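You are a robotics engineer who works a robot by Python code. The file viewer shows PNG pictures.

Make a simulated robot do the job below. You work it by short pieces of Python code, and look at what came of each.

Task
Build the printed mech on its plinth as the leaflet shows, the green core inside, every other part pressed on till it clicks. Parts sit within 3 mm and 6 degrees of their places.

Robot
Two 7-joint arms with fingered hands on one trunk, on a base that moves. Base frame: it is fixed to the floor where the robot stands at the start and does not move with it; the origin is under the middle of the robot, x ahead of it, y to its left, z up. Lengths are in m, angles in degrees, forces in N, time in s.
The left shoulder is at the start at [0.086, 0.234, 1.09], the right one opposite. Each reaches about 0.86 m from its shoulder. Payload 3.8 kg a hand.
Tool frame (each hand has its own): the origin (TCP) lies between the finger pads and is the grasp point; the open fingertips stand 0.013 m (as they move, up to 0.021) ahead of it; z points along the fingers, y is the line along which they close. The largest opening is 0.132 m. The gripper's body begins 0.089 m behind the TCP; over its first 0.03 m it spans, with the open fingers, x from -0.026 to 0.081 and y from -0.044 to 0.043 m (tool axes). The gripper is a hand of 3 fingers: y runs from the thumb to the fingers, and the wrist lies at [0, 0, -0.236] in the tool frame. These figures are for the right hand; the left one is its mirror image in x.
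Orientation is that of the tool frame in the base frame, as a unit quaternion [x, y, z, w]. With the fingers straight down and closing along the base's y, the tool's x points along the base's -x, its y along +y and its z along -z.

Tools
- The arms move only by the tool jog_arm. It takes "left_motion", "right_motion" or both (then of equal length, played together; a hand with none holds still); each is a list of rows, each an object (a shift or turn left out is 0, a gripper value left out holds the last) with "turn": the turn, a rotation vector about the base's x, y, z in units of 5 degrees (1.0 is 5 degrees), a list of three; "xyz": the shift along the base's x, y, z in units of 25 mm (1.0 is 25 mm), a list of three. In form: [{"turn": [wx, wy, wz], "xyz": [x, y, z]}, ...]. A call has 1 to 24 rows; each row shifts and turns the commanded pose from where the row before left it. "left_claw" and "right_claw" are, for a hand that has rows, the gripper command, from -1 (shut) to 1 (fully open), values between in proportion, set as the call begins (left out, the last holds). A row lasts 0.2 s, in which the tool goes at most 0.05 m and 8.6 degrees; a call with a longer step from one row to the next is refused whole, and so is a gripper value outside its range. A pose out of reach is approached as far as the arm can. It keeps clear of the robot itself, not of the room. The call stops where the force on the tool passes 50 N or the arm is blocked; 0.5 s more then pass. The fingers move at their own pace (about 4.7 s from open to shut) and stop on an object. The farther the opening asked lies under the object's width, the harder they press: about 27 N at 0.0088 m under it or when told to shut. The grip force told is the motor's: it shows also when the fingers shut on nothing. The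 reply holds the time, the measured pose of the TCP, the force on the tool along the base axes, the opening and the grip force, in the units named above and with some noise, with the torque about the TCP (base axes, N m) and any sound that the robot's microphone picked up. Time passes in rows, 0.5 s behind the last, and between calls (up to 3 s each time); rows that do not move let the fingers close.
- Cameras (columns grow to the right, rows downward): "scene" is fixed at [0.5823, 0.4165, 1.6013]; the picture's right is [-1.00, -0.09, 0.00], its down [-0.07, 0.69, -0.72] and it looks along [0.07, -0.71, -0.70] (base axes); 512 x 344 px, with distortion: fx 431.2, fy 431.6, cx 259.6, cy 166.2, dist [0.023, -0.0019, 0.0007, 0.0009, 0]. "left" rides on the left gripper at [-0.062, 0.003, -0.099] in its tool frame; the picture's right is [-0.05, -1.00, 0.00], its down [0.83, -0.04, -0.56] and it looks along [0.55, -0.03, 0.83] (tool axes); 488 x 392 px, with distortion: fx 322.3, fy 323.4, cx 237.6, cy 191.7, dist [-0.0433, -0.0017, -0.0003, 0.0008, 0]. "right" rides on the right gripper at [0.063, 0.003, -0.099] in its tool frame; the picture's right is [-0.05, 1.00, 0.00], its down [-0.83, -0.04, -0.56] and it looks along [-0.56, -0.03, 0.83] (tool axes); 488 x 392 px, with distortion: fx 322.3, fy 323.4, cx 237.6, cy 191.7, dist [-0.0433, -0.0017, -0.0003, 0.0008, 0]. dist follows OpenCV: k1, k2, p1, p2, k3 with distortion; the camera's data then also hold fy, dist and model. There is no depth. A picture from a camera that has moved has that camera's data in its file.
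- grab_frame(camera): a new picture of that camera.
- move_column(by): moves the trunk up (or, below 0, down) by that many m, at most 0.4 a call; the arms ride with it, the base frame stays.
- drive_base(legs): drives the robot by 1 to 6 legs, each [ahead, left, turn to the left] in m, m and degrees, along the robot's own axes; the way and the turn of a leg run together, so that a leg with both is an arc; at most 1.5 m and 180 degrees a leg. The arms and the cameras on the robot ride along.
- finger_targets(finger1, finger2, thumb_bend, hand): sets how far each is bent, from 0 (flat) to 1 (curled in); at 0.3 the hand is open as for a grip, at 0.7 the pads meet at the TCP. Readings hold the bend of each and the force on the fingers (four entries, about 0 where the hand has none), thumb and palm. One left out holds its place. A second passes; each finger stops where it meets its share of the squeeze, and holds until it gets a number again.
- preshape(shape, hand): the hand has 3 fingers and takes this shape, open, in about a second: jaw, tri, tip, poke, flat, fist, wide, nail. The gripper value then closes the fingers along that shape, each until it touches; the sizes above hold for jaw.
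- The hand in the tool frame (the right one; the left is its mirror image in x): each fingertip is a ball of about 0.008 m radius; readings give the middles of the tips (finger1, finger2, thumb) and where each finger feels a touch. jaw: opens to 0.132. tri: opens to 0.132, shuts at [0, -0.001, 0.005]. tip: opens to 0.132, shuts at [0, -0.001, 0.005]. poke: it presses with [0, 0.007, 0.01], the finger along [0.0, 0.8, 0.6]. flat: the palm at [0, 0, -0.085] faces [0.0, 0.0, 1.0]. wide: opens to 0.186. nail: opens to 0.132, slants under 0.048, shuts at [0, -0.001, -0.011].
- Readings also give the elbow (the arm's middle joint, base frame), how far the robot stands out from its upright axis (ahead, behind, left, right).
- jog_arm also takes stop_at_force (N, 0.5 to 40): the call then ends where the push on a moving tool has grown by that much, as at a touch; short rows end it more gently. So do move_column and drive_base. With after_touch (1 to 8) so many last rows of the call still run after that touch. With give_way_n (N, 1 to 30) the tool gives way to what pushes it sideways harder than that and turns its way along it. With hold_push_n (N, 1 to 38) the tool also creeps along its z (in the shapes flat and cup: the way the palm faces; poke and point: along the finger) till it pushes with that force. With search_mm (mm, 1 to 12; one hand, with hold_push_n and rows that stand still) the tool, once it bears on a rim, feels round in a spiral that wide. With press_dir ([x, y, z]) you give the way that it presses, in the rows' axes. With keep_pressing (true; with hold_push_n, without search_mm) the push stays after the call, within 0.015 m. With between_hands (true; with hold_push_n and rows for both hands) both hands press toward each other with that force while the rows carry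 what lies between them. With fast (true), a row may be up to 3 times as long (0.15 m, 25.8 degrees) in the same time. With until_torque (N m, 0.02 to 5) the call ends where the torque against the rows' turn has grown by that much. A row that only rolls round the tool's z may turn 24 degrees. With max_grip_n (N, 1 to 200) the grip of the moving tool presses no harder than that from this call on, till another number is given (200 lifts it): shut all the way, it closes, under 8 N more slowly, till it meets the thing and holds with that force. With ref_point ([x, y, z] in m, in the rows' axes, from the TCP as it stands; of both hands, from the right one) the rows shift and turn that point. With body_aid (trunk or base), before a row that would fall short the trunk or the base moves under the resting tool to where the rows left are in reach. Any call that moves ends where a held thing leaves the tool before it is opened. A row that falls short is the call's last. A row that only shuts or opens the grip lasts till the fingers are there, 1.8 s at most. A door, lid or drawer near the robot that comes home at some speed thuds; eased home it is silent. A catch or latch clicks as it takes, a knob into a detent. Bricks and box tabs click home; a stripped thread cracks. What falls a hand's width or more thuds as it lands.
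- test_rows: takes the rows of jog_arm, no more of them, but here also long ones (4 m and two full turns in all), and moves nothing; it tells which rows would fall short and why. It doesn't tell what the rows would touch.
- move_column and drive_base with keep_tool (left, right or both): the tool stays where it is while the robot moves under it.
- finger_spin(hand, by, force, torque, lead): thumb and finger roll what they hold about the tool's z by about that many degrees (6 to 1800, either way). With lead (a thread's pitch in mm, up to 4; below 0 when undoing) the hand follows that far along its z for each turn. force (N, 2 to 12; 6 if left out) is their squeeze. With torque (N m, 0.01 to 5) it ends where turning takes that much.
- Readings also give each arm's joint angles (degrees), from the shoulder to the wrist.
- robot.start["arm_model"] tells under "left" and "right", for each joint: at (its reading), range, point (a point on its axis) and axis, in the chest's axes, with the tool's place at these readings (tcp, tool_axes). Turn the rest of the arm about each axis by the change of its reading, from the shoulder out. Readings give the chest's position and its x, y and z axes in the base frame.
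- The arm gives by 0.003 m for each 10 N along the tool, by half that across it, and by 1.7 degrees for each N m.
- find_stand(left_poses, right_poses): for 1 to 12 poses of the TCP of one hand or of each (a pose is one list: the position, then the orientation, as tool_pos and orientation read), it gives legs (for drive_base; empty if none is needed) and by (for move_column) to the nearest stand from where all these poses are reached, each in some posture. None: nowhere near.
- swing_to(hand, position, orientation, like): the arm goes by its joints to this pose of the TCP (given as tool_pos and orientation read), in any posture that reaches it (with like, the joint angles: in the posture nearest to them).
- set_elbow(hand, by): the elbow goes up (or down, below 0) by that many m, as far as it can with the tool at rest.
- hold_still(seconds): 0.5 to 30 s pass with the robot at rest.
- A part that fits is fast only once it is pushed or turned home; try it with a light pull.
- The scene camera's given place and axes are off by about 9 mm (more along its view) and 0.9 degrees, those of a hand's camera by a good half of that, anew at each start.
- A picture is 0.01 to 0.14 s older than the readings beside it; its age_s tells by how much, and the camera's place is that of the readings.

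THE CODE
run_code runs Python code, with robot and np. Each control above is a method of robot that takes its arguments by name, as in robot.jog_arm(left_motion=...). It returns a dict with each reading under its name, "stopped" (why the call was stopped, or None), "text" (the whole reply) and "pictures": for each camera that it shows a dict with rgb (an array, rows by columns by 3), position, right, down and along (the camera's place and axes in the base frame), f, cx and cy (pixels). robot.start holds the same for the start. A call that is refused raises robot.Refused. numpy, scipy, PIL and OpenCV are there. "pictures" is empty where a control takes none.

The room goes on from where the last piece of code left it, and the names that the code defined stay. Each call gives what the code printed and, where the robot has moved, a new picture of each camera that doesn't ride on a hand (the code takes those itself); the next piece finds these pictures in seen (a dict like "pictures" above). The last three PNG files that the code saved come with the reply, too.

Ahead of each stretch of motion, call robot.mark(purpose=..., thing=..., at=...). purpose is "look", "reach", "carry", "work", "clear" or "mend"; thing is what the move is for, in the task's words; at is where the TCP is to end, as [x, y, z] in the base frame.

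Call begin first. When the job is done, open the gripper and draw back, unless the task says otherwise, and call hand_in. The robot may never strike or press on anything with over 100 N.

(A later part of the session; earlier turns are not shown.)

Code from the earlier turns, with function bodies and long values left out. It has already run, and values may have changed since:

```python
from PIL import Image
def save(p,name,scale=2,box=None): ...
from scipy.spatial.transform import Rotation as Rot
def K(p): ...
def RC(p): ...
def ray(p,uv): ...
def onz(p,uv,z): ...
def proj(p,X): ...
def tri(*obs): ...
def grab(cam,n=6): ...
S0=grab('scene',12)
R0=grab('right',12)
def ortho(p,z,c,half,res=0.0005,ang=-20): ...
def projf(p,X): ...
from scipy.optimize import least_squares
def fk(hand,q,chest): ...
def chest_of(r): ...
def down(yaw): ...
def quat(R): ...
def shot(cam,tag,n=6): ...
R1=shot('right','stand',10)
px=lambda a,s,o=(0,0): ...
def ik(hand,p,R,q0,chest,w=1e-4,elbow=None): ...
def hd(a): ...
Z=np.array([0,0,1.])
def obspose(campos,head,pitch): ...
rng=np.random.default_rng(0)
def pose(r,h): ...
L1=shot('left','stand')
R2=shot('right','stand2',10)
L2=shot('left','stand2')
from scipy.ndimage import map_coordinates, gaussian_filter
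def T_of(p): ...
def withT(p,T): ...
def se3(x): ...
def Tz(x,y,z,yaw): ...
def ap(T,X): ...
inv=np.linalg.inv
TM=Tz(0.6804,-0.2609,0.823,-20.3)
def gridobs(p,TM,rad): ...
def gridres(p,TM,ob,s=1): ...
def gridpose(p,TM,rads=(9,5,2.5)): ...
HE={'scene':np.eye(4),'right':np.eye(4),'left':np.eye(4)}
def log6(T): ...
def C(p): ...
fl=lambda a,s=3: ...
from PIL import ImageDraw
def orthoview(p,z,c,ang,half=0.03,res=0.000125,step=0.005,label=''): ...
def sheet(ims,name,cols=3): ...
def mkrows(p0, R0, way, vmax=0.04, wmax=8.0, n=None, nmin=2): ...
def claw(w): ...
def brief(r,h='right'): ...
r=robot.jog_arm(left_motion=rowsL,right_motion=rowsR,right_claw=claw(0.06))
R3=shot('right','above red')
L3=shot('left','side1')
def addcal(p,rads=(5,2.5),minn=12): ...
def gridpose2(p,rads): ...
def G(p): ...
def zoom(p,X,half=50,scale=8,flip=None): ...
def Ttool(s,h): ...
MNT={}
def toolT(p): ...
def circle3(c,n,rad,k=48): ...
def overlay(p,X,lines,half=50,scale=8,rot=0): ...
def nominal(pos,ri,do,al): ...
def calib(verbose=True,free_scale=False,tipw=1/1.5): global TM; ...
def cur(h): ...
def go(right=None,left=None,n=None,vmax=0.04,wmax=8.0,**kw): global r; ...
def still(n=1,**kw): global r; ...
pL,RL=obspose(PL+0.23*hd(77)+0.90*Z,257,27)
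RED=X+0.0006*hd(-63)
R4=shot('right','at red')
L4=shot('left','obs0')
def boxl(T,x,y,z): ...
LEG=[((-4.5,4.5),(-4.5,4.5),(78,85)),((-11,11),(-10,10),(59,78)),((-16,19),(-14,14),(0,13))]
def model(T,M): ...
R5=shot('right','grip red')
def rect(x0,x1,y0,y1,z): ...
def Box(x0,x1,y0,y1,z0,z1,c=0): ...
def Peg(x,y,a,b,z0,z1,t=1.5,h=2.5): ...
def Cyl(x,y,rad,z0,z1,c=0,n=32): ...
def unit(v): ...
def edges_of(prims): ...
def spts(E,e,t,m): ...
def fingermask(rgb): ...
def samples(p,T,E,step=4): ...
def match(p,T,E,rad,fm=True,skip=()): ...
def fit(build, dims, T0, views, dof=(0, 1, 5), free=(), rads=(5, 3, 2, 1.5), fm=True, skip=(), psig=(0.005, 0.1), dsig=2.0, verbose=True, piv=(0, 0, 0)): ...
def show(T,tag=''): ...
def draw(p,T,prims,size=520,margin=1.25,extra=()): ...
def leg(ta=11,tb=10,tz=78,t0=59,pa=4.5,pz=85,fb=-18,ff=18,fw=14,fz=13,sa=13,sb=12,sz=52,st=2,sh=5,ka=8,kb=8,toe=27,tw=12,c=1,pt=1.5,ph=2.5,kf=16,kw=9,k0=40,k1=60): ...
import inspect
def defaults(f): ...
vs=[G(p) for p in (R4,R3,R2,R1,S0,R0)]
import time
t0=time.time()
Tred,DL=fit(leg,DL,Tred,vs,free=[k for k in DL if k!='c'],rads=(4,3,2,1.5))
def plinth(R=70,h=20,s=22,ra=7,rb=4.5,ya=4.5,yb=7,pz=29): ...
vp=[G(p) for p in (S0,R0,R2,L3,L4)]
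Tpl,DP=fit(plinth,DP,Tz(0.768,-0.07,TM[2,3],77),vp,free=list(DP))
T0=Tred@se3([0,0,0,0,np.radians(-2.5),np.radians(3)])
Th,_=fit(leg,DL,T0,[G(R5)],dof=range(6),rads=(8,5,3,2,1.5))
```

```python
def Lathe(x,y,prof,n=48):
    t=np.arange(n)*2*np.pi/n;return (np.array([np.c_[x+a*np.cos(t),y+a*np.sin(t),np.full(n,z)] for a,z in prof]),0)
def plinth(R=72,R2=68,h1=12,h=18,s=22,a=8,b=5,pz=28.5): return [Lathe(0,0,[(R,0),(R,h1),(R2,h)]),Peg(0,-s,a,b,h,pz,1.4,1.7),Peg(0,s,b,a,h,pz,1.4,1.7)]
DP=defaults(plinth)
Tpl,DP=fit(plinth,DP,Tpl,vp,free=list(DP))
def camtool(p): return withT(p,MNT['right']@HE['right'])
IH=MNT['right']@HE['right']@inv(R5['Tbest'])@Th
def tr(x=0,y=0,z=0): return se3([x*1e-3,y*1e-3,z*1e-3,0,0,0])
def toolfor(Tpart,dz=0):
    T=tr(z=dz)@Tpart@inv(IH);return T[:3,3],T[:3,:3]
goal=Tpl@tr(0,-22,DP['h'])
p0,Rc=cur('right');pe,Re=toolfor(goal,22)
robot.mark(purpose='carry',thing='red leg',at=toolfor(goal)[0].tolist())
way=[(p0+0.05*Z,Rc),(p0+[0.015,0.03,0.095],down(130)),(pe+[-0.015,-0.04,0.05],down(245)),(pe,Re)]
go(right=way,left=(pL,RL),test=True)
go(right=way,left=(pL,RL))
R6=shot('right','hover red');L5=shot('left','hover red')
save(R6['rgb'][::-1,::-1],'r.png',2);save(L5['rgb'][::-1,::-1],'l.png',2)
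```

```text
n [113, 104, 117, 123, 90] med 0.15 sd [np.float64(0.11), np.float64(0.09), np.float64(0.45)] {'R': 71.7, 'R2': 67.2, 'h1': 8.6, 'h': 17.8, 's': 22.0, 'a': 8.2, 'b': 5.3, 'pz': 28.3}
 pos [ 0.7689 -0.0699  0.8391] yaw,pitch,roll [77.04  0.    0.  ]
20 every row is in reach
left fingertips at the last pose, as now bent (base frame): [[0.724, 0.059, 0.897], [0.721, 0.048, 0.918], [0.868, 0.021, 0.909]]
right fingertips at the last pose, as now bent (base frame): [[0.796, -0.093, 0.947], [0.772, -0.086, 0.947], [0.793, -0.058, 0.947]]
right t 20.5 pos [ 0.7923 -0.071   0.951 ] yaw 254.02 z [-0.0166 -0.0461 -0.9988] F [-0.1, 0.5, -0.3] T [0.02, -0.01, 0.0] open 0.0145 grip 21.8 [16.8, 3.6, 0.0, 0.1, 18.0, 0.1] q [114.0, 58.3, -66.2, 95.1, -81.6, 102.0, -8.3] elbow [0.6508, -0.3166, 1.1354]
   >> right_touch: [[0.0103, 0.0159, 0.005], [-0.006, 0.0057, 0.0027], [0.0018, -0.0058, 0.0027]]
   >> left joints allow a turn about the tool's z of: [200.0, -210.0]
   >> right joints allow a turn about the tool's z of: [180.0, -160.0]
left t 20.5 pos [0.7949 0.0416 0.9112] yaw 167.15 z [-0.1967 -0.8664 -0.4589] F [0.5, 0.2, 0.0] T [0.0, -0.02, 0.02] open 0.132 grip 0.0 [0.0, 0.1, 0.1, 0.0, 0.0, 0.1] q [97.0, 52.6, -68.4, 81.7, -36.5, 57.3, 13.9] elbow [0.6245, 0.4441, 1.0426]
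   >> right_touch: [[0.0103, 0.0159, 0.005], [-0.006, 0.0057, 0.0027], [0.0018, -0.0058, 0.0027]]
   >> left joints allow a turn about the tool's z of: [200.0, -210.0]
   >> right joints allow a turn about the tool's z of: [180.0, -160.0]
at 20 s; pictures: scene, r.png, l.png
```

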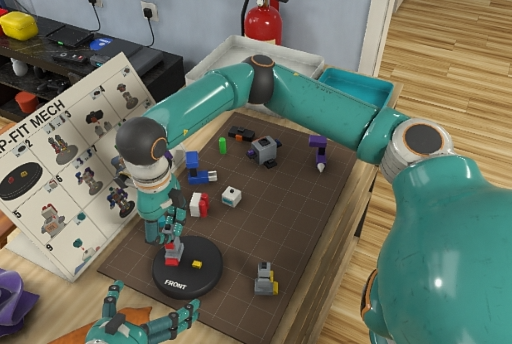

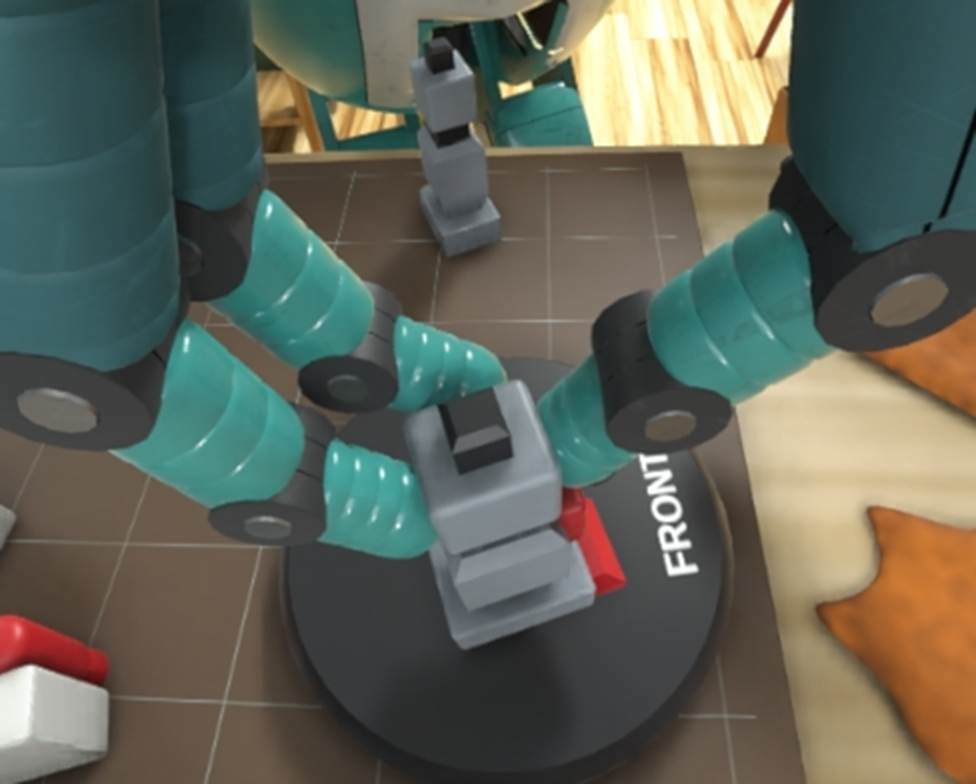

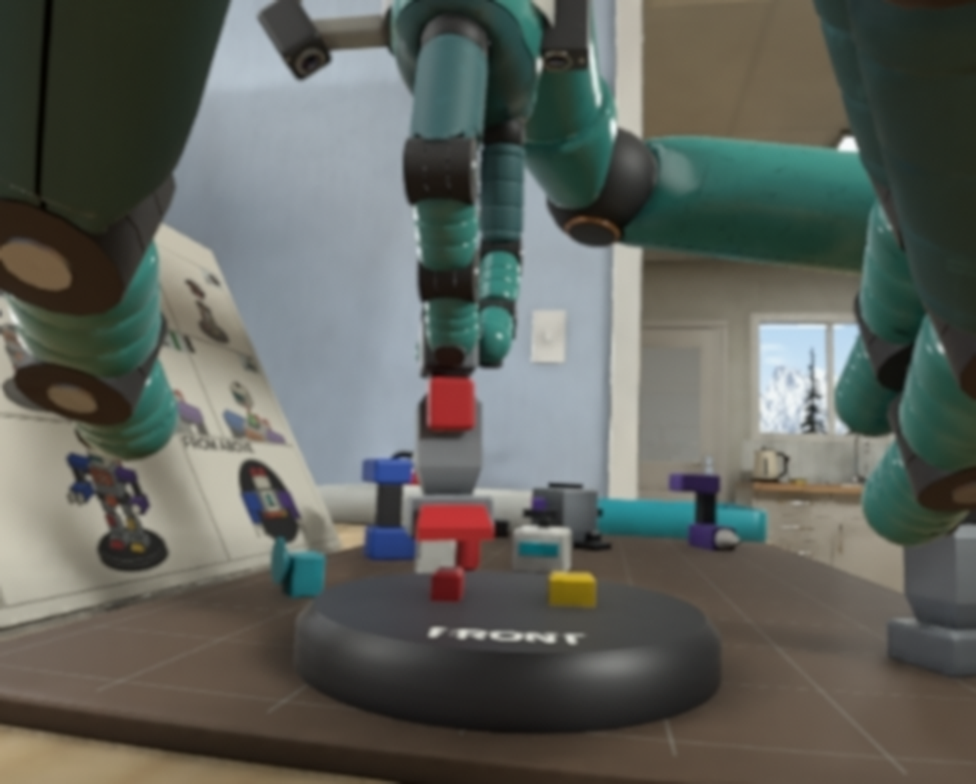

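```python
addcal(R6,minn=8);addcal(L5,minn=8);calib()
vp=[G(p) for p in (S0,R0,R2,L3,L4,L5)]
Tpl[2,3]=TM[2,3]
Tpl,DP=fit(plinth,DP,Tpl,vp,free=list(DP))
R7=shot('right','hover red b',3)
T0=toolT(R6)@IH@se3([0,0,0,0,0,np.radians(10)])
Th,_=fit(leg,DL,T0,[C(R6)],dof=range(6),rads=(14,10,8,5,3,2,1.5),piv=(0,0,68))
Th2,_=fit(leg,DL,Th,[C(R7)],dof=range(6),rads=(3,2,1.5),piv=(0,0,68))
Th3,_=fit(leg,DL,Th,[G(R6),G(L5)],dof=range(6),rads=(3,2,1.5),piv=(0,0,68))
goal=Tpl@tr(0,-22,DP['h']);show(inv(goal)@Th3,'rel goal')
print(r['right_fingertips'],r['right_bend'])
sheet([draw(G(R6),Th3,leg(**DL),750),draw(G(L5),Th3,leg(**DL),750,extra=[(Tpl,plinth(**DP)[1:])])],'z.png')
```

```text
hover red 28 0.084 [ 1.4 -1.9 -2.2] [ 0.12  0.1  -0.13]
hover red 59 0.269 [-0.5  1.3  0.5] [ 0.25 -0.18 -0.06]
mat [  0.6716  -0.2566   0.8402 -20.6343   0.    ] [0.0003 0.0003 0.0006 0.0543 0.    ] cost 30.5
scene [  5.3 -14.3   8.2] [-0.38  0.09 -0.04] [1.2 1.1 0.8]
right [1.  3.6 5. ] [-0.02  0.38  0.14] [0.3 0.4 0.6]
left [-0.1  3.5 -3.6] [-0.01  0.02  0.29] [0.5 0.7 0.4]
  scene start 190 [-0.  -0.1  0. ] [ 0.01  0.   -0.  ]
  right start 192 [-0.3  1.  -0.2] [ 0.02 -0.02  0.02]
  right stand 163 [0.5 0.3 1.3] [-0.05  0.01  0.06]
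  right stand2 174 [ 0.5 -0.2 -0.1] [-0.08 -0.09  0.01]
  right above red 75 [-0.6  0.4  1.2] [ 0.06  0.11 -0.01]
  left side1 35 [ 0.5 -0.3  0.1] [-0.05 -0.01  0.07]
  left stand 61 [-0.9 -1.   0.1] [-0.02  0.05  0.  ]
  left stand2 52 [-0.6 -0.2 -0.3] [ 0.01  0.08 -0.04]
  right at red 44 [0.6 0.1 0.1] [ 0.04 -0.    0.  ]
  left obs0 63 [-0.3 -0.1  0.1] [-0.01  0.03  0.01]
  right hover red 28 [ 0.2 -0.2 -1.1] [ 0.01 -0.03 -0.02]
  left hover red 59 [-0.2  0.5 -0. ] [ 0.09 -0.06 -0.07]
n [126, 118, 124, 141, 91, 182] med 0.17 sd [np.float64(0.1), np.float64(0.07), np.float64(0.45)] {'R': 71.8, 'R2': 67.1, 'h1': 9.1, 'h': 17.9, 's': 22.0, 'a': 8.2, 'b': 5.2, 'pz': 28.2}
 pos [ 0.7685 -0.0696  0.8402] yaw,pitch,roll [76.9  0.   0. ]
n [116] med 0.22 sd [np.float64(0.12), np.float64(0.27), np.float64(0.54), np.float64(0.18), np.float64(0.1), np.float64(0.36)] {}
 pos [ 0.7917 -0.0736  0.885 ] yaw,pitch,roll [89.28  0.65  1.51]
n [113] med 0.2 sd [np.float64(0.13), np.float64(0.26), np.float64(0.55), np.float64(0.17), np.float64(0.11), np.float64(0.36)] {}
 pos [ 0.7917 -0.0736  0.885 ] yaw,pitch,roll [89.27  0.65  1.52]
n [115, 72] med 0.31 sd [np.float64(0.1), np.float64(0.12), np.float64(0.13), np.float64(0.14), np.float64(0.13), np.float64(0.33)] {}
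 pos [ 0.7924 -0.0739  0.8852] yaw,pitch,roll [89.51  0.6   1.49]
rel goal pos [ 0.0012 -0.0023  0.0271] yaw,pitch,roll [12.61  0.6   1.49]
[[0.012, 0.0184, 0.0045], [-0.0126, 0.0076, 0.0021], [0.0001, -0.0112, 0.0028]] [0.63, 0.71, 0.67]
at 20 s; pictures: z.png
```

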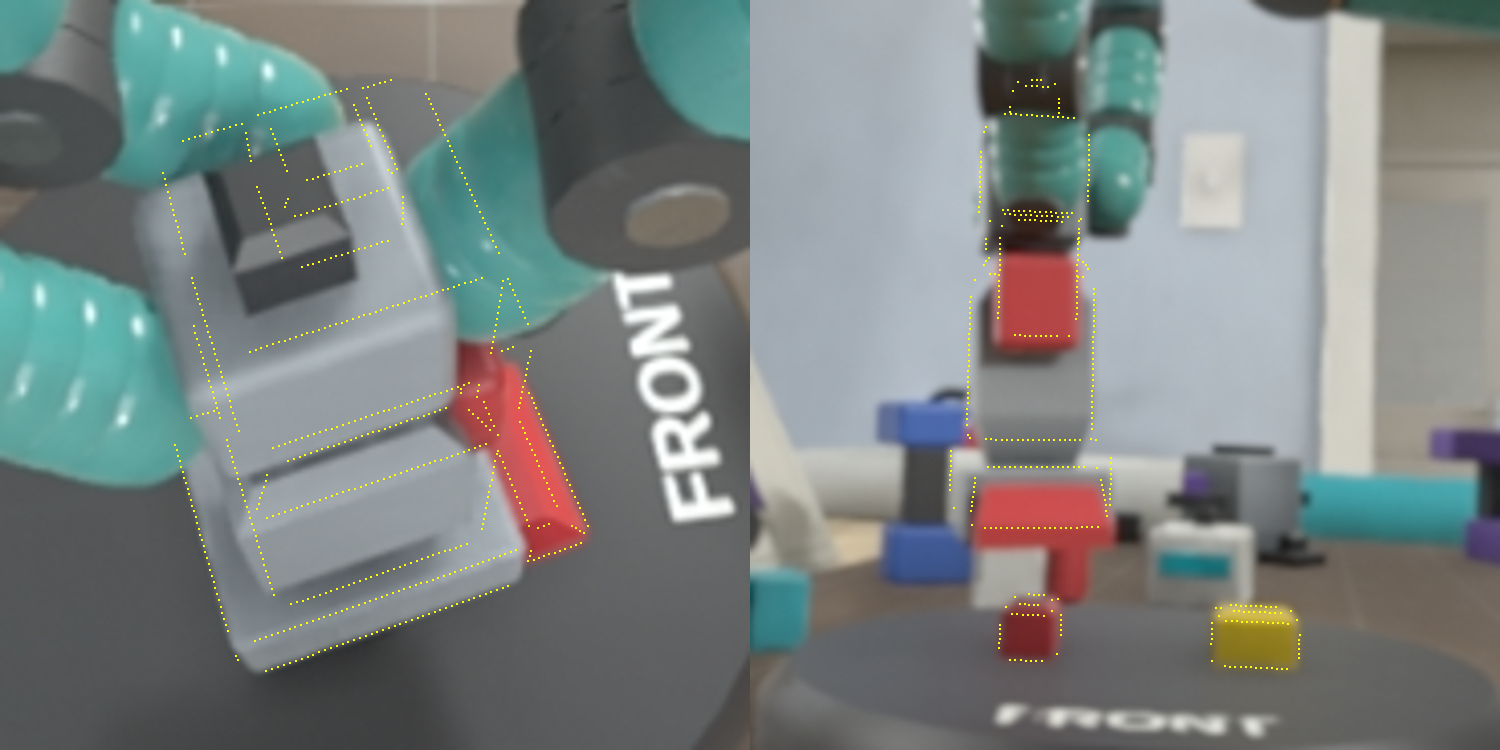

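```python
def score(prims,T,views,fm=True,skip=()):
    E=edges_of(prims);s=0
    for v in views:
        p,pre=v if isinstance(v,tuple) else (v,np.eye(4))
        M=match(p,pre@T,E,1.5,fm,skip);d=((projf(p,ap(pre@T,spts(E,*M[:3])*1e-3))-M[4])*M[5]).sum(1);s+=(M[3]*np.exp(-d**2/0.5)).sum()
    return s
def gfit(build,dims,T0,views,dof=range(6),piv=(0,0,0),sp=2.5,sa=3,n=30,rads=(7,4,2),**kw):
    out=[];dof=list(dof);Pv=tr(*piv)
    for i in range(n):
        y=np.zeros(6);y[dof]=(rng.normal(size=6)*np.repeat((sp*1e-3,np.radians(sa)),3)*(i>0))[dof]
        try: T,_=fit(build,dims,T0@Pv@se3(y)@inv(Pv),views,dof=dof,rads=rads,piv=piv,verbose=False,**kw)
        except Exception as ex: continue
        out.append((score(build(**dims),T,views,kw.get('fm',True),kw.get('skip',())),T))
    out.sort(key=lambda a:-a[0]);print('scores',[round(o[0]) for o in out[:12]])
    return fit(build,dims,out[0][1],views,dof=dof,rads=(2,1.5),piv=piv,**kw)[0]
t0=time.time()
Th=gfit(leg,DL,goal@tr(0,-2,21)@se3([0,0,0,0,-0.03,np.radians(14)]),[G(R6)],piv=(0,0,40))
Th3,_=fit(leg,DL,Th,[G(R6),G(L5)],dof=range(6),rads=(3,2,1.5),piv=(0,0,40))
show(inv(goal)@Th,'rel goal');show(inv(goal)@Th3,'rel goal');print(time.time()-t0)
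sheet([draw(G(R6),Th3,leg(**DL),750),draw(G(L5),Th3,leg(**DL),750,extra=[(Tpl,plinth(**DP)[1:])])],'z.png')
```

```text
scores [152, 152, 152, 95, 94, 92, 92, 89, 82, 74, 72, 70]
n [208] med 0.15 sd [np.float64(0.05), np.float64(0.12), np.float64(0.38), np.float64(0.11), np.float64(0.07), np.float64(0.27)] {}
 pos [ 0.791  -0.0733  0.88  ] yaw,pitch,roll [88.71 -2.42  2.32]
n [207, 83] med 0.21 sd [np.float64(0.05), np.float64(0.06), np.float64(0.13), np.float64(0.08), np.float64(0.07), np.float64(0.25)] {}
 pos [ 0.791  -0.0733  0.8798] yaw,pitch,roll [88.63 -2.43  2.24]
rel goal pos [ 0.0015 -0.0008  0.0219] yaw,pitch,roll [11.81 -2.42  2.32]
rel goal pos [ 0.0015 -0.0007  0.0216] yaw,pitch,roll [11.73 -2.43  2.24]
1.9772958755493164
at 20 s; pictures: z.png
```

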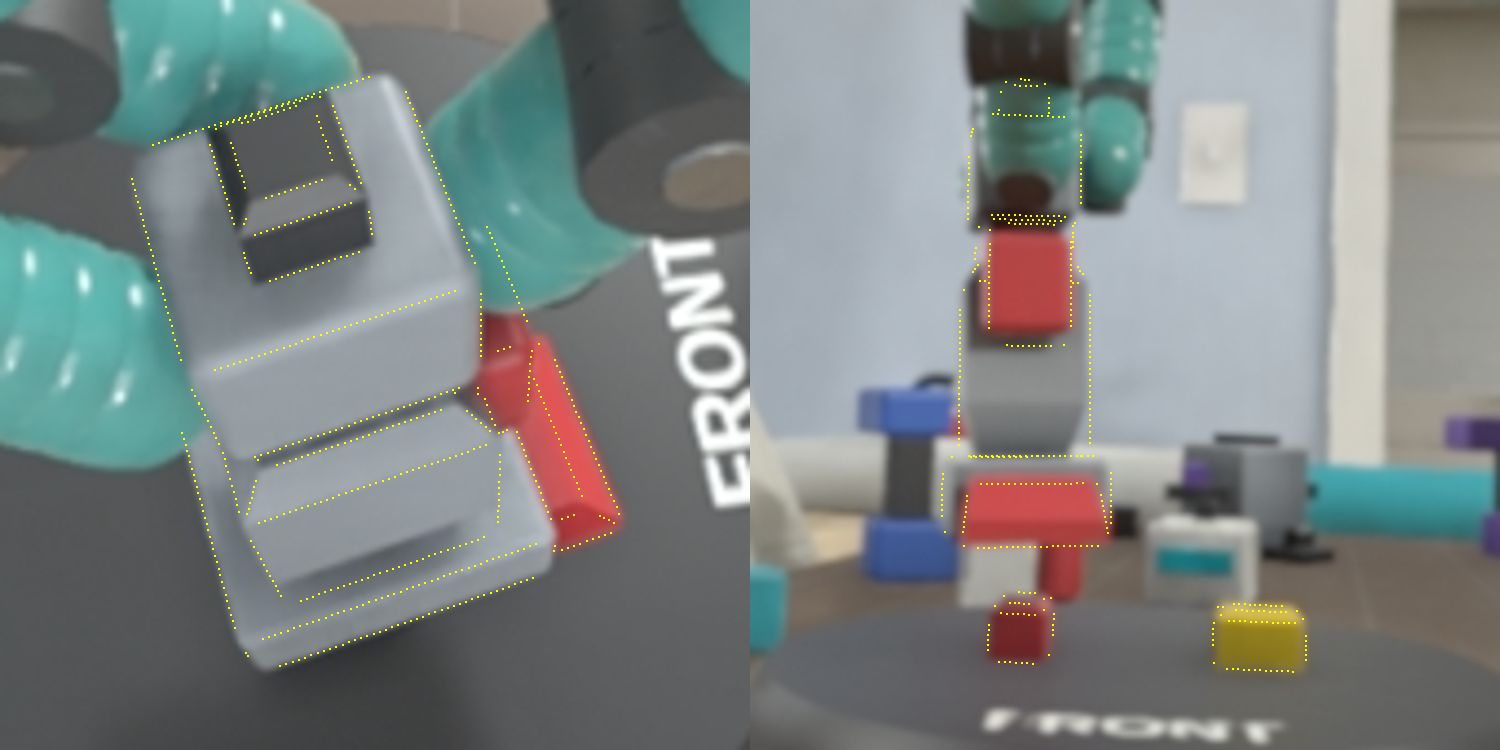

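```python
def inhand(Th,p): return inv(toolT(p))@Th
IH=inhand(Th3,R6)
go(right=toolfor(goal,12),n=4)
def check(build,dims,tag,left=True,piv=(0,0,0),extra=(),n=12,size=750,**kw):
    global IH,Rk,Lk,Th
    Rk=shot('right',tag,4);Lk=shot('left',tag,4)
    for p,ref in ((Rk,REF['right']),(Lk,REF['left'])):
        p['Tbest']=ref['Tbest']@inv(T_of(C(ref)))@T_of(C(p))
    vs=[G(Rk)]+([G(Lk)] if left else [])
    Th=gfit(build,dims,toolT(Rk)@IH,vs,piv=piv,sp=1.5,sa=2,n=n,rads=(5,3,2),**kw);IH=inhand(Th,Rk)
    show(inv(goal)@Th,'REL GOAL')
    sheet([draw(G(Rk),Th,build(**dims),size),draw(G(Lk),Th,build(**dims),size,extra=extra)],'z.png')
REF=dict(right=R6,left=L5)
check(leg,DL,'red over peg',piv=(0,0,40),extra=[(Tpl,plinth(**DP)[1:])])
```

```text
right t 21.6 pos [ 0.7876 -0.067   0.9397] yaw 241.95 z [ 0.003  -0.0955 -0.9954] F [0.8, 0.6, 0.0] T [0.05, 0.0, 0.0] open 0.0139 grip 18.8 [15.7, 3.3, 0.0, 0.0, 15.7, 0.1] q [114.4, 57.2, -68.0, 96.8, -83.5, 102.2, 6.0] elbow [0.6511, -0.3076, 1.1364]
   >> right_touch: [[0.009, 0.015, 0.0047], [-0.0061, 0.0075, 0.0023], [0.0025, -0.0057, 0.0032]]
   >> right joints allow a turn about the tool's z of: [170.0, -170.0]
scores [179, 179, 179, 173, 148, 148, 129, 121, 116, 103, 99, 95]
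n [207, 87] med 0.2 sd [np.float64(0.05), np.float64(0.06), np.float64(0.14), np.float64(0.08), np.float64(0.07), np.float64(0.26)] {}
 pos [ 0.7899 -0.0751  0.8702] yaw,pitch,roll [77.04  0.35 -0.5 ]
REL GOAL pos [-0.0005 -0.0001  0.0121] yaw,pitch,roll [ 0.15  0.35 -0.5 ]
at 22 s; pictures: scene, z.png
```

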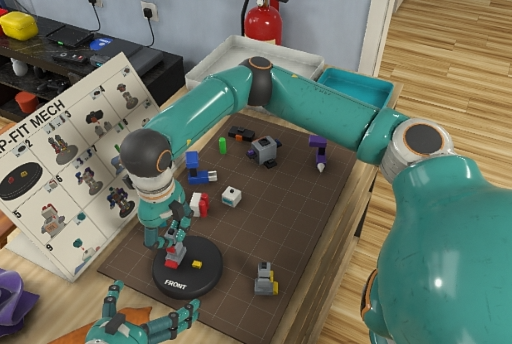

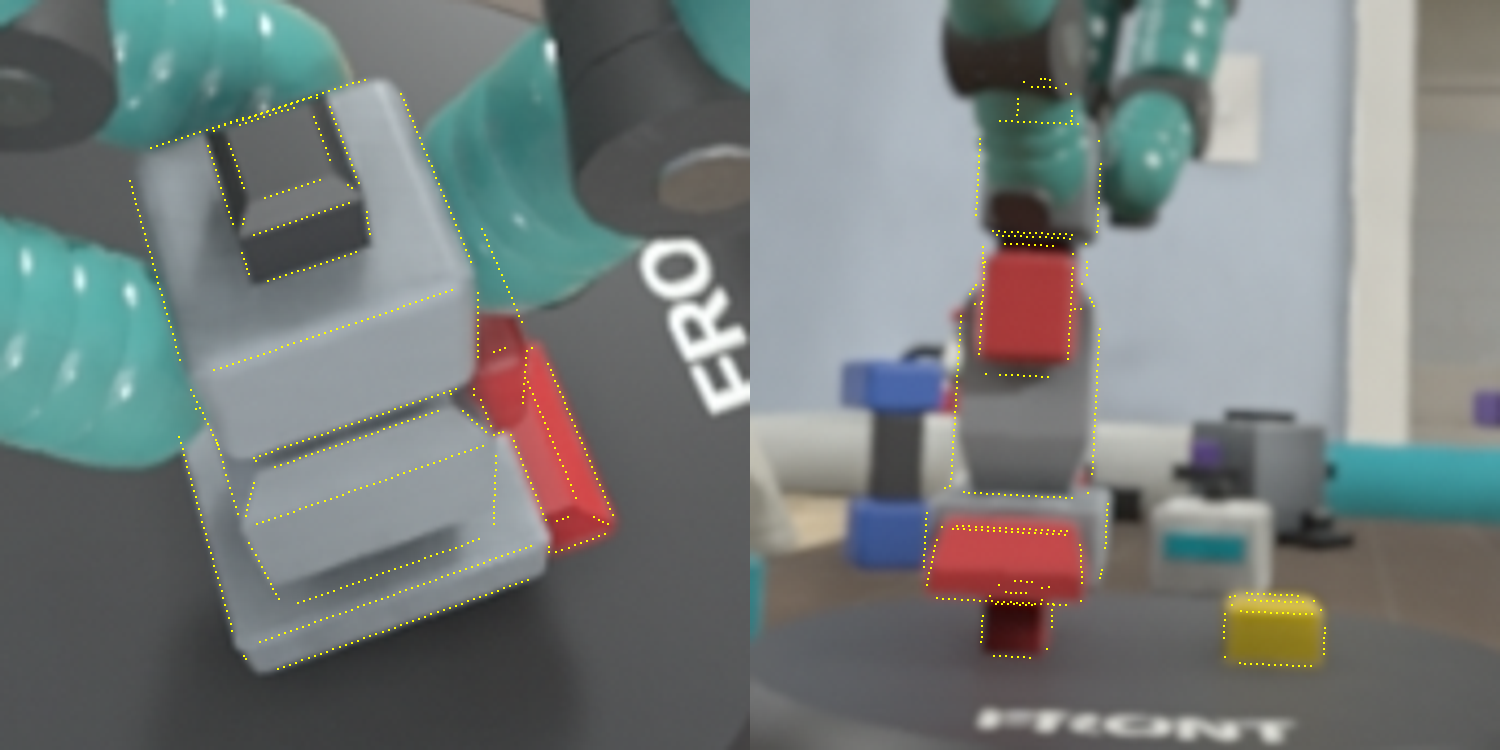

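```python
robot.mark(purpose='work',thing='red leg',at=toolfor(goal)[0].tolist())
go(right=[toolfor(goal,10.5),toolfor(goal,-1)],n=8,stop_at_force=6)
check(leg,DL,'red on peg',piv=(0,0,40),extra=[(Tpl,plinth(**DP)[1:])])
```

```text
right t 23.7 pos [ 0.787  -0.0682  0.9294] yaw 242.02 z [-0.0042 -0.0833 -0.9965] F [0.0, 0.2, 4.0] T [0.03, -0.03, -0.01] open 0.0123 grip 26.4 [19.2, 4.1, 0.0, 0.0, 21.8, 0.1] q [113.0, 57.4, -68.0, 97.3, -84.1, 100.9, 5.8] elbow [0.65, -0.3105, 1.1266]
   >> right_touch: [[0.0103, 0.0147, 0.0056], [-0.0061, 0.0061, 0.0026], [0.0002, -0.0054, 0.0038]]
   >> right joints allow a turn about the tool's z of: [170.0, -170.0]
scores [189, 159, 158, 158, 127, 117, 114, 111, 95, 91, 82, 78]
n [207, 95] med 0.23 sd [np.float64(0.05), np.float64(0.07), np.float64(0.21), np.float64(0.09), np.float64(0.07), np.float64(0.24)] {}
 pos [ 0.7897 -0.0733  0.8593] yaw,pitch,roll [77.    0.09 -0.79]
REL GOAL pos [0.0013 0.0005 0.0011] yaw,pitch,roll [ 0.1   0.09 -0.79]
at 24 s; pictures: scene, z.png
```

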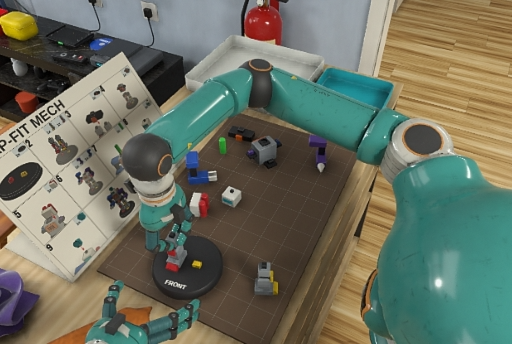

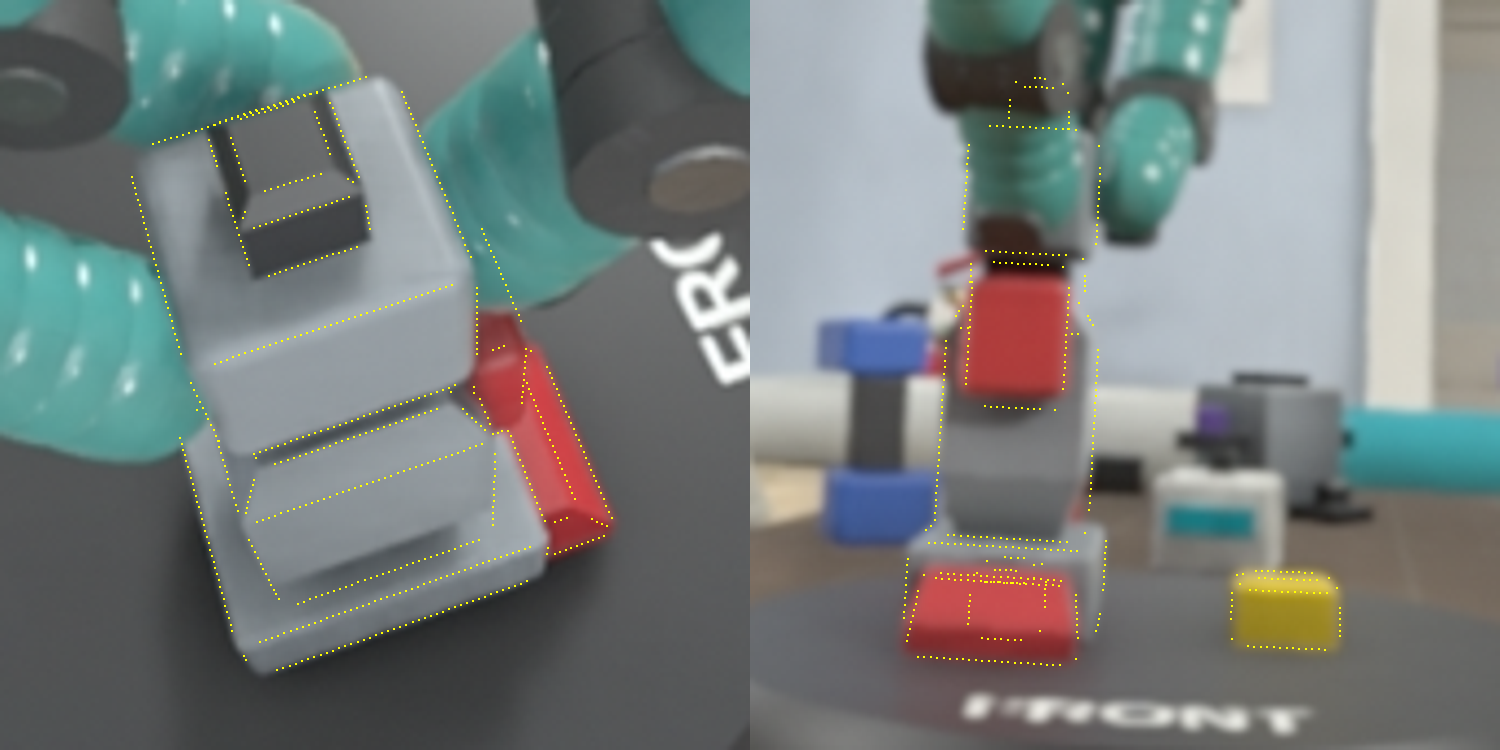

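```python
def dz(mm,n=None,**kw):
    global r
    n=n or max(1,int(np.ceil(abs(mm))))
    r=robot.jog_arm(right_motion=[{'xyz':[0,0,mm/25/n]}]*n,**kw);brief(r)
dz(-5,stop_at_force=16)
check(leg,DL,'red pressed',piv=(0,0,40),extra=[(Tpl,plinth(**DP)[1:])])
```

```text
right t 24.9 pos [ 0.7884 -0.0676  0.9282] yaw 242.02 z [ 0.003  -0.079  -0.9969] F [1.2, 2.5, 9.3] T [-0.04, -0.06, 0.02] open 0.0131 grip 26.5 [22.2, 4.4, 0.0, 0.0, 26.1, 0.1] q [112.8, 57.4, -68.1, 97.3, -84.4, 100.6, 5.7] elbow [0.65, -0.3105, 1.1266]
   >> right_touch: [[0.0095, 0.0146, 0.004], [-0.0056, 0.0049, 0.0027], [0.001, -0.005, 0.0027]]
   >> right joints allow a turn about the tool's z of: [160.0, -170.0]
   >> heard: snap
scores [179, 178, 140, 116, 112, 107, 107, 105, 102, 101, 101, 84]
n [206, 82] med 0.21 sd [np.float64(0.05), np.float64(0.07), np.float64(0.21), np.float64(0.09), np.float64(0.07), np.float64(0.24)] {}
 pos [ 0.7903 -0.0742  0.8568] yaw,pitch,roll [76.89 -0.22 -0.25]
REL GOAL pos [ 0.0005 -0.0003 -0.0014] yaw,pitch,roll [-0.   -0.22 -0.25]
at 25 s; pictures: scene, z.png
```

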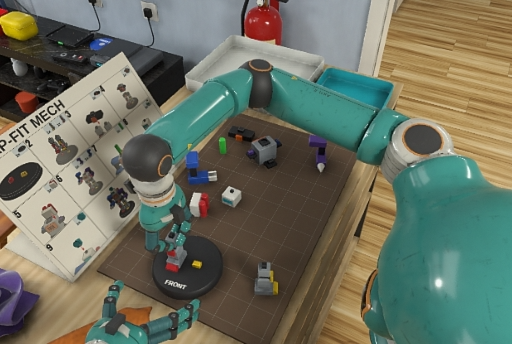

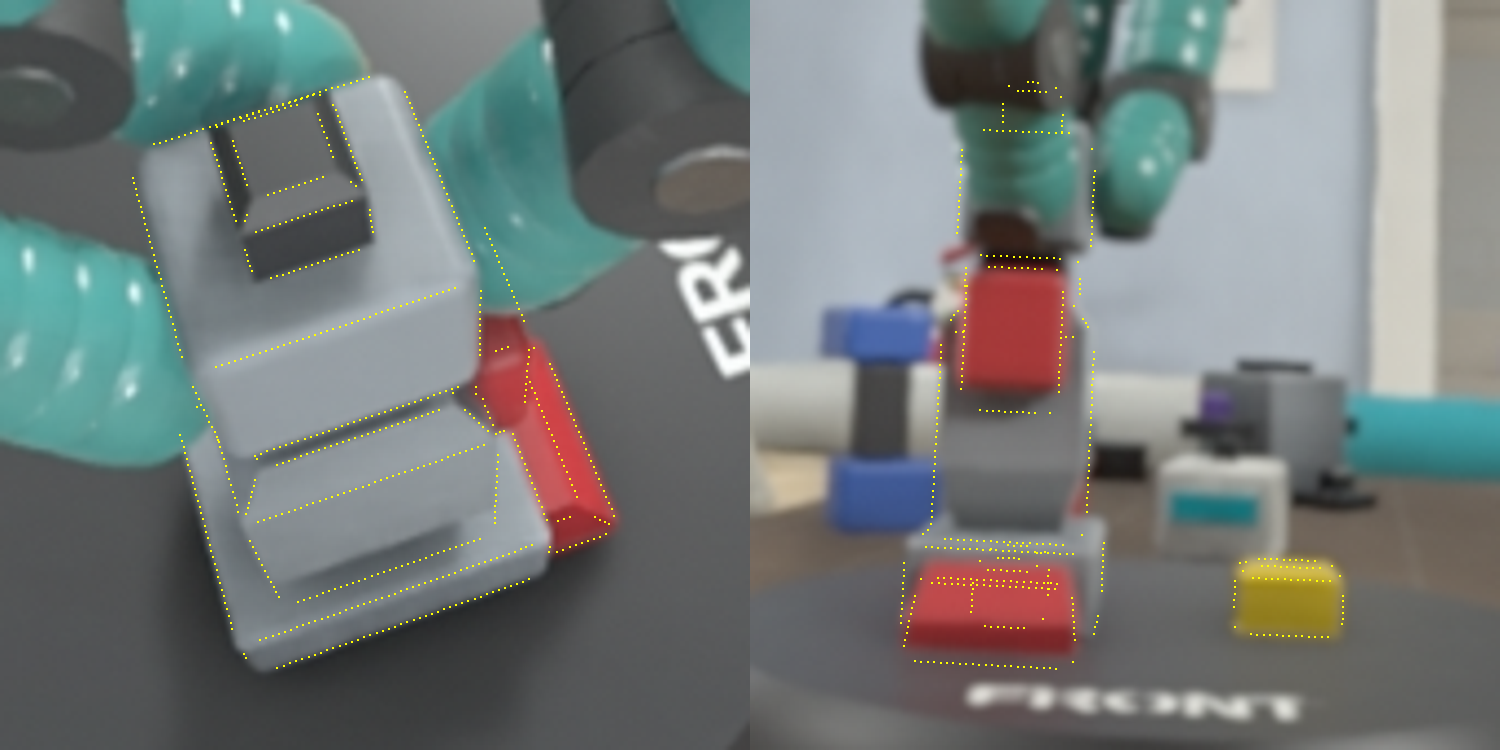

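```python
dz(5.5,n=3)
check(leg,DL,'red pulled',piv=(0,0,40),extra=[(Tpl,plinth(**DP)[1:])])
vs=[G(p) for p in (R6,R2,L1,L2,L3,S0)]
Tyel=gfit(leg,DL,Tz(0.608,-0.036,TM[2,3],185),vs,dof=(0,1,5),n=10)
sheet([draw(p,Tyel,leg(**DL),400) for p in vs],'z.png')
```

```text
right t 25.7 pos [ 0.7882 -0.0678  0.9287] yaw 242.13 z [-0.0037 -0.0814 -0.9967] F [2.8, 3.0, 0.5] T [0.04, -0.01, -0.02] open 0.013 grip 26.9 [20.4, 4.2, 0.0, 0.1, 25.1, 0.0] q [112.9, 57.5, -68.0, 97.3, -84.2, 100.8, 5.7] elbow [0.65, -0.3105, 1.1266]
   >> right_touch: [[0.0101, 0.0154, 0.0046], [-0.0056, 0.0057, 0.003], [0.0009, -0.0055, 0.0032]]
   >> right joints allow a turn about the tool's z of: [170.0, -170.0]
scores [175, 174, 172, 172, 172, 155, 123, 103, 100, 87, 74, 64]
n [198, 75] med 0.15 sd [np.float64(0.05), np.float64(0.06), np.float64(0.17), np.float64(0.08), np.float64(0.07), np.float64(0.24)] {}
 pos [ 0.7905 -0.0733  0.8566] yaw,pitch,roll [76.85 -0.19 -0.13]
REL GOAL pos [ 0.0014 -0.0003 -0.0015] yaw,pitch,roll [-0.05 -0.19 -0.13]
scores [369, 369, 369, 369, 369, 369, 369, 369, 369, 369]
n [131, 128, 102, 144, 96, 73] med 0.25 sd [np.float64(0.07), np.float64(0.06), np.float64(0.41)] {}
 pos [ 0.6102 -0.0367  0.8402] yaw,pitch,roll [-177.38    0.      0.  ]
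at 26 s; pictures: scene, z.png
```

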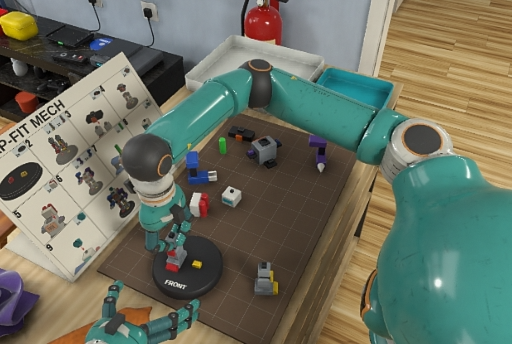

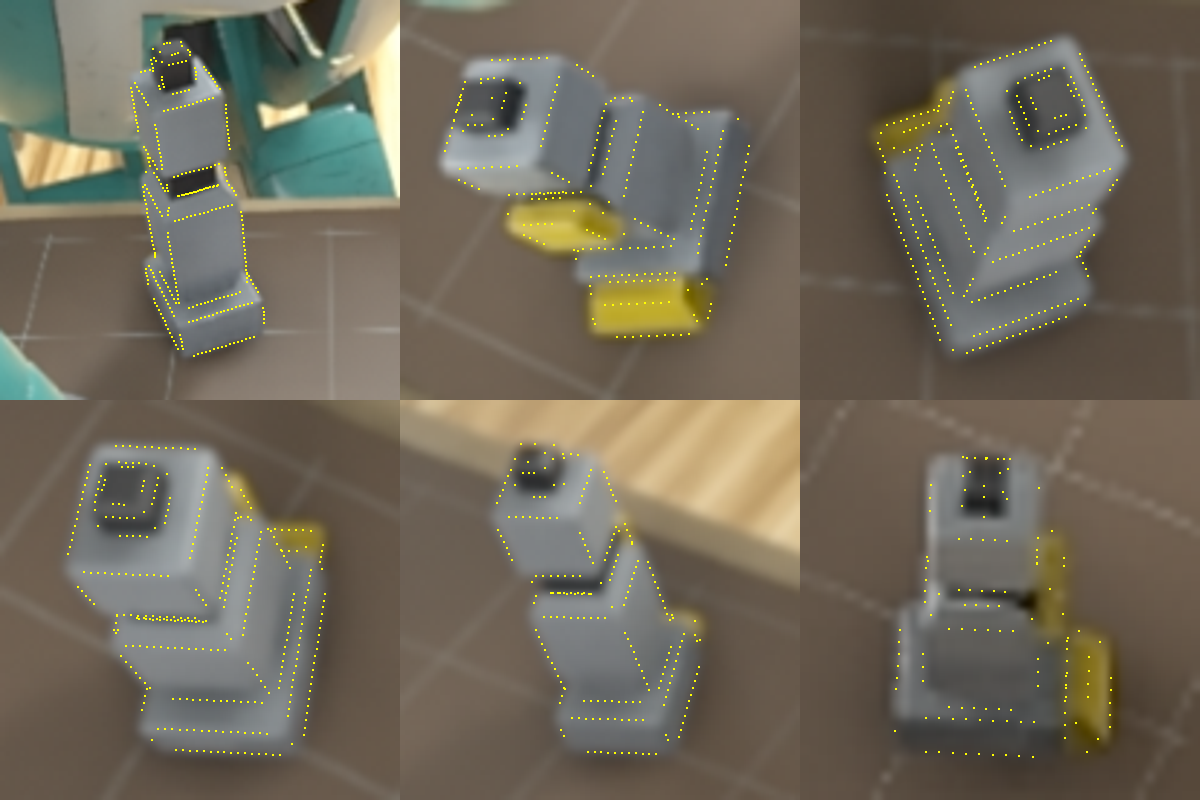

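```python
print('red before grip, tool frame',(MNT['right']@HE['right']@inv(R4['Tbest'])@fit(leg,DL,Tz(*Tred[:2,3],TM[2,3],-63.5),[G(R4)],verbose=False)[0]@tr(z=68))[:3,3])
r=robot.jog_arm(right_motion=[{'xyz':[0,0,2.2/25]}]);brief(r)
if r['right_wrist_force'][2]<-1.5:
    p0,Rc=cur('right')
    robot.mark(purpose='clear',thing='red leg',at=(p0+0.05*Z).tolist())
    still(1,right_claw=claw(0.05))
    YEL=Tyel[:3,3].copy();YEL[2]=TM[2,3]+0.073
    robot.mark(purpose='reach',thing='yellow leg',at=YEL.tolist())
    go(right=[(p0+0.05*Z,Rc),((p0+YEL)/2+0.07*Z,down(305)),(YEL+0.04*Z,down(362.6))])
    R8=shot('right','above yellow');L6=shot('left','red done')
    addcal(R8,minn=8);calib(False)
    save(R8['rgb'][::-1,::-1],'r.png',2);save(L6['rgb'][::-1,::-1],'l.png',2)
```

```text
red before grip, tool frame [0.0016 0.0015 0.0039]
right t 26.3 pos [ 0.7879 -0.069   0.9295] yaw 242.02 z [-0.0042 -0.0833 -0.9965] F [2.6, 0.8, -3.0] T [0.1, -0.08, -0.03] open 0.0127 grip 26.8 [20.8, 4.2, 0.1, 0.0, 23.4, 0.0] q [112.9, 57.5, -68.0, 97.2, -84.1, 101.0, 5.7] elbow [0.6499, -0.3115, 1.1268]
   >> right_touch: [[0.0098, 0.0143, 0.0042], [-0.0063, 0.0043, 0.0031], [0.0009, -0.0059, 0.0043]]
   >> right joints allow a turn about the tool's z of: [170.0, -170.0]
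right t 27.7 pos [ 0.7877 -0.0697  0.9307] yaw 242.02 z [-0.0067 -0.0848 -0.9964] F [0.5, -0.7, -0.9] T [0.01, -0.02, -0.01] open 0.05 grip 0.0 [0.0, 0.1, 0.1, 0.0, 0.0, 0.1] q [113.1, 57.5, -68.0, 97.2, -83.9, 101.2, 5.7] elbow [0.6476, -0.3124, 1.1243]
   >> left_mean force: [0.04, 0.15, -0.07]
   >> right_mean force: [0.67, 0.09, -1.27]
   >> right joints allow a turn about the tool's z of: [170.0, -170.0]
[[0.0123, 0.0337, 0.0048], [-0.0118, 0.0315, 0.0049], [0.0003, -0.0342, 0.0039]]
right t 31.7 pos [ 0.6092 -0.0375  0.9535] yaw 2.43 z [ 0.0014 -0.0014 -1.    ] F [-0.4, -0.4, 0.2] T [0.02, 0.01, 0.0] open 0.0503 grip 0.0 [0.0, 0.0, 0.1, 0.0, 0.1, 0.0] q [111.3, 60.3, -55.8, 132.5, -72.4, 99.6, -80.5] elbow [0.6445, -0.3302, 1.1295]
   >> right joints allow a turn about the tool's z of: [260.0, -90.0]
above yellow 125 0.044 [ 0.5 -1.3 -0.5] [-0.05 -0.08  0.02]
mat [  0.6715  -0.2563   0.8404 -20.614    0.    ] [0.0002 0.0002 0.0006 0.0534 0.    ] cost 33.6
scene [  5.6 -14.3   7.8] [-0.38  0.08 -0.06] [1.1 1.1 0.8]
right [1.1 3.9 5. ] [-0.03  0.4   0.13] [0.3 0.4 0.5]
left [-0.4  3.8 -3.8] [-0.01  0.04  0.28] [0.5 0.6 0.4]
at 32 s; pictures: scene, r.png, l.png
```

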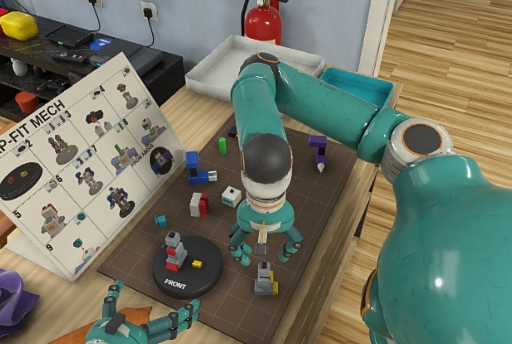

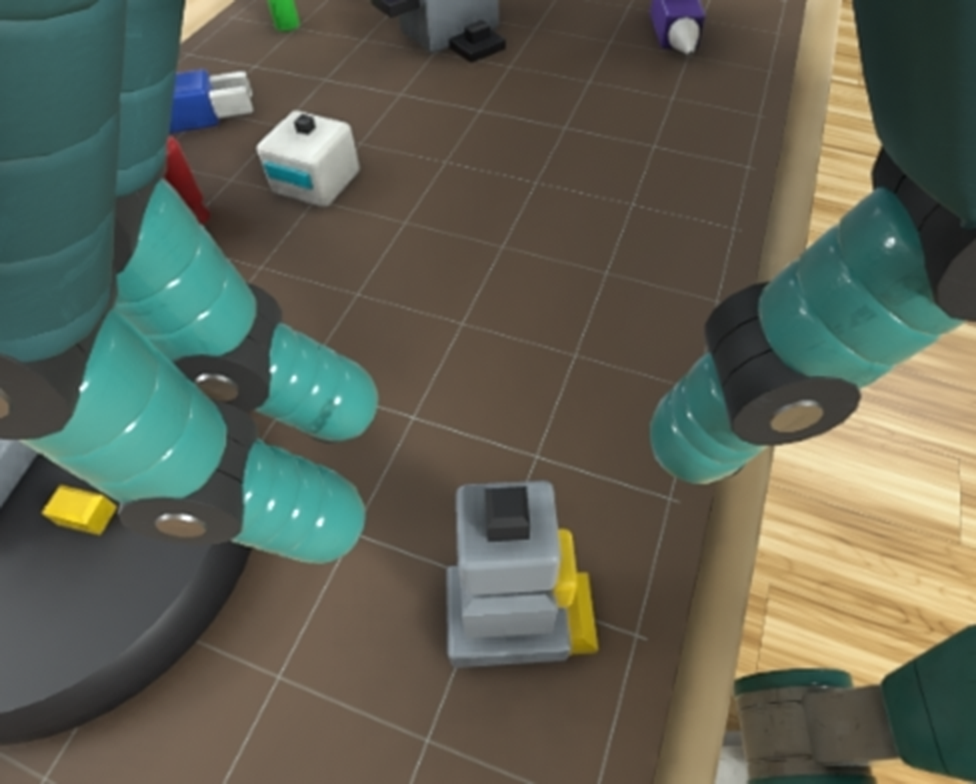

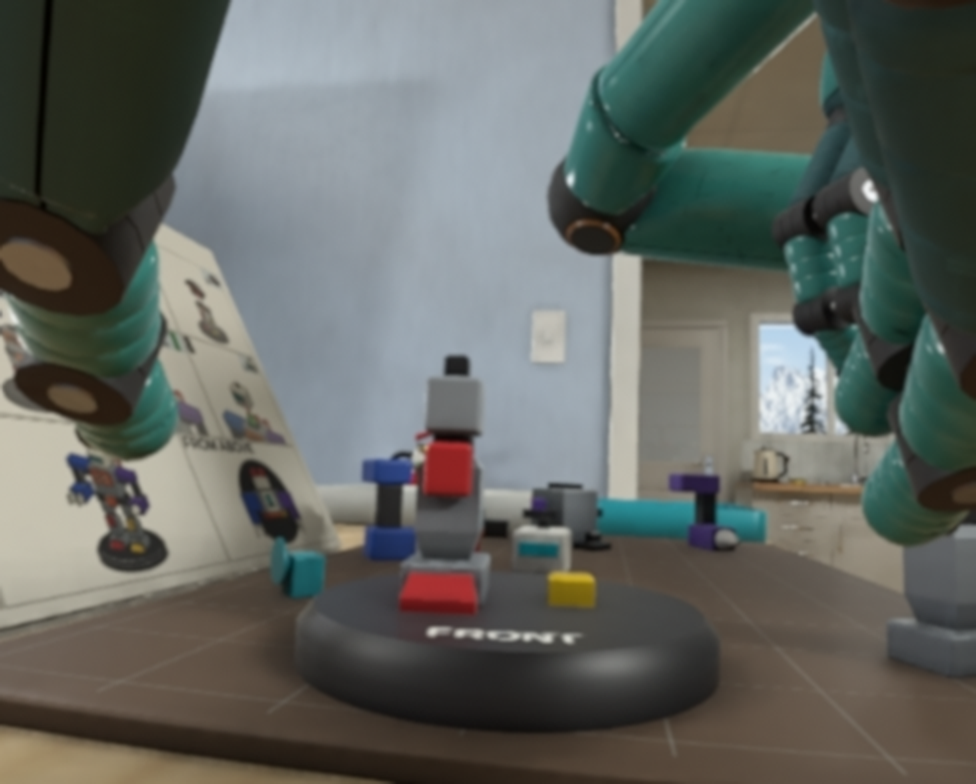

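```python
def g2a(p): return T_of(C(p))@inv(T_of(G(p)))
def flat(T): return Tz(T[0,3],T[1,3],TM[2,3],np.degrees(np.arctan2(T[1,0],T[0,0])))
def grasp(Tp,x,y,z,yaw,p=None,off=(0,0)):
    A=tr(x,y,z);A[:3,:3]=down(yaw);T=(g2a(p) if p is not None else np.eye(4))@Tp@A@tr(-off[0],-off[1],0);return T[:3,3],T[:3,:3]
def intool(Tp,p,pt): return (ap(inv(toolT(p))@g2a(p)@Tp,np.array(pt)*1e-3)*1e3).round(2)
Tyel,_=fit(leg,DL,flat(Tyel),[G(R8),G(R6)])
go(right=grasp(Tyel,0,0,73,180,R8,(0,0.8)),n=3)
R9=shot('right','at yellow');addcal(R9);calib(False)
Tyel,_=fit(leg,DL,flat(Tyel),[G(R9)]);print(intool(Tyel,R9,(0,0,68)))
save(R9['rgb'][::-1,::-1],'r.png',2)
```

```text
n [204, 128] med 0.2 sd [np.float64(0.05), np.float64(0.04), np.float64(0.33)] {}
 pos [ 0.6102 -0.0366  0.8404] yaw,pitch,roll [-177.21    0.      0.  ]
right t 32.8 pos [ 0.6085 -0.0381  0.9159] yaw 2.43 z [ 0.0001 -0.0028 -1.    ] F [-0.6, 0.3, 0.1] T [-0.02, 0.0, 0.01] open 0.0503 grip 0.2 [0.0, 0.0, 0.0, 0.0, 0.0, 0.0] q [106.8, 59.6, -58.5, 134.6, -78.5, 97.5, -80.0] elbow [0.6411, -0.3302, 1.1092]
   >> right joints allow a turn about the tool's z of: [260.0, -90.0]
at yellow 94 0.039 [-0.8  0.5  0.8] [ 0.01 -0.04 -0.11]
mat [  0.6716  -0.2564   0.8402 -20.6228   0.    ] [0.0002 0.0002 0.0006 0.053  0.    ] cost 36.8
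scene [  5.4 -14.2   8. ] [-0.38  0.08 -0.05] [1.1 1.1 0.8]
right [1.  3.8 5.1] [-0.02  0.39  0.16] [0.3 0.4 0.5]
left [-0.2  3.6 -3.7] [-0.01  0.03  0.28] [0.4 0.6 0.4]
n [225] med 0.15 sd [np.float64(0.03), np.float64(0.04), np.float64(0.24)] {}
 pos [ 0.6103 -0.0367  0.8402] yaw,pitch,roll [-177.1    0.     0. ]
[0.98 1.81 7.79]
at 33 s; pictures: scene, r.png
```

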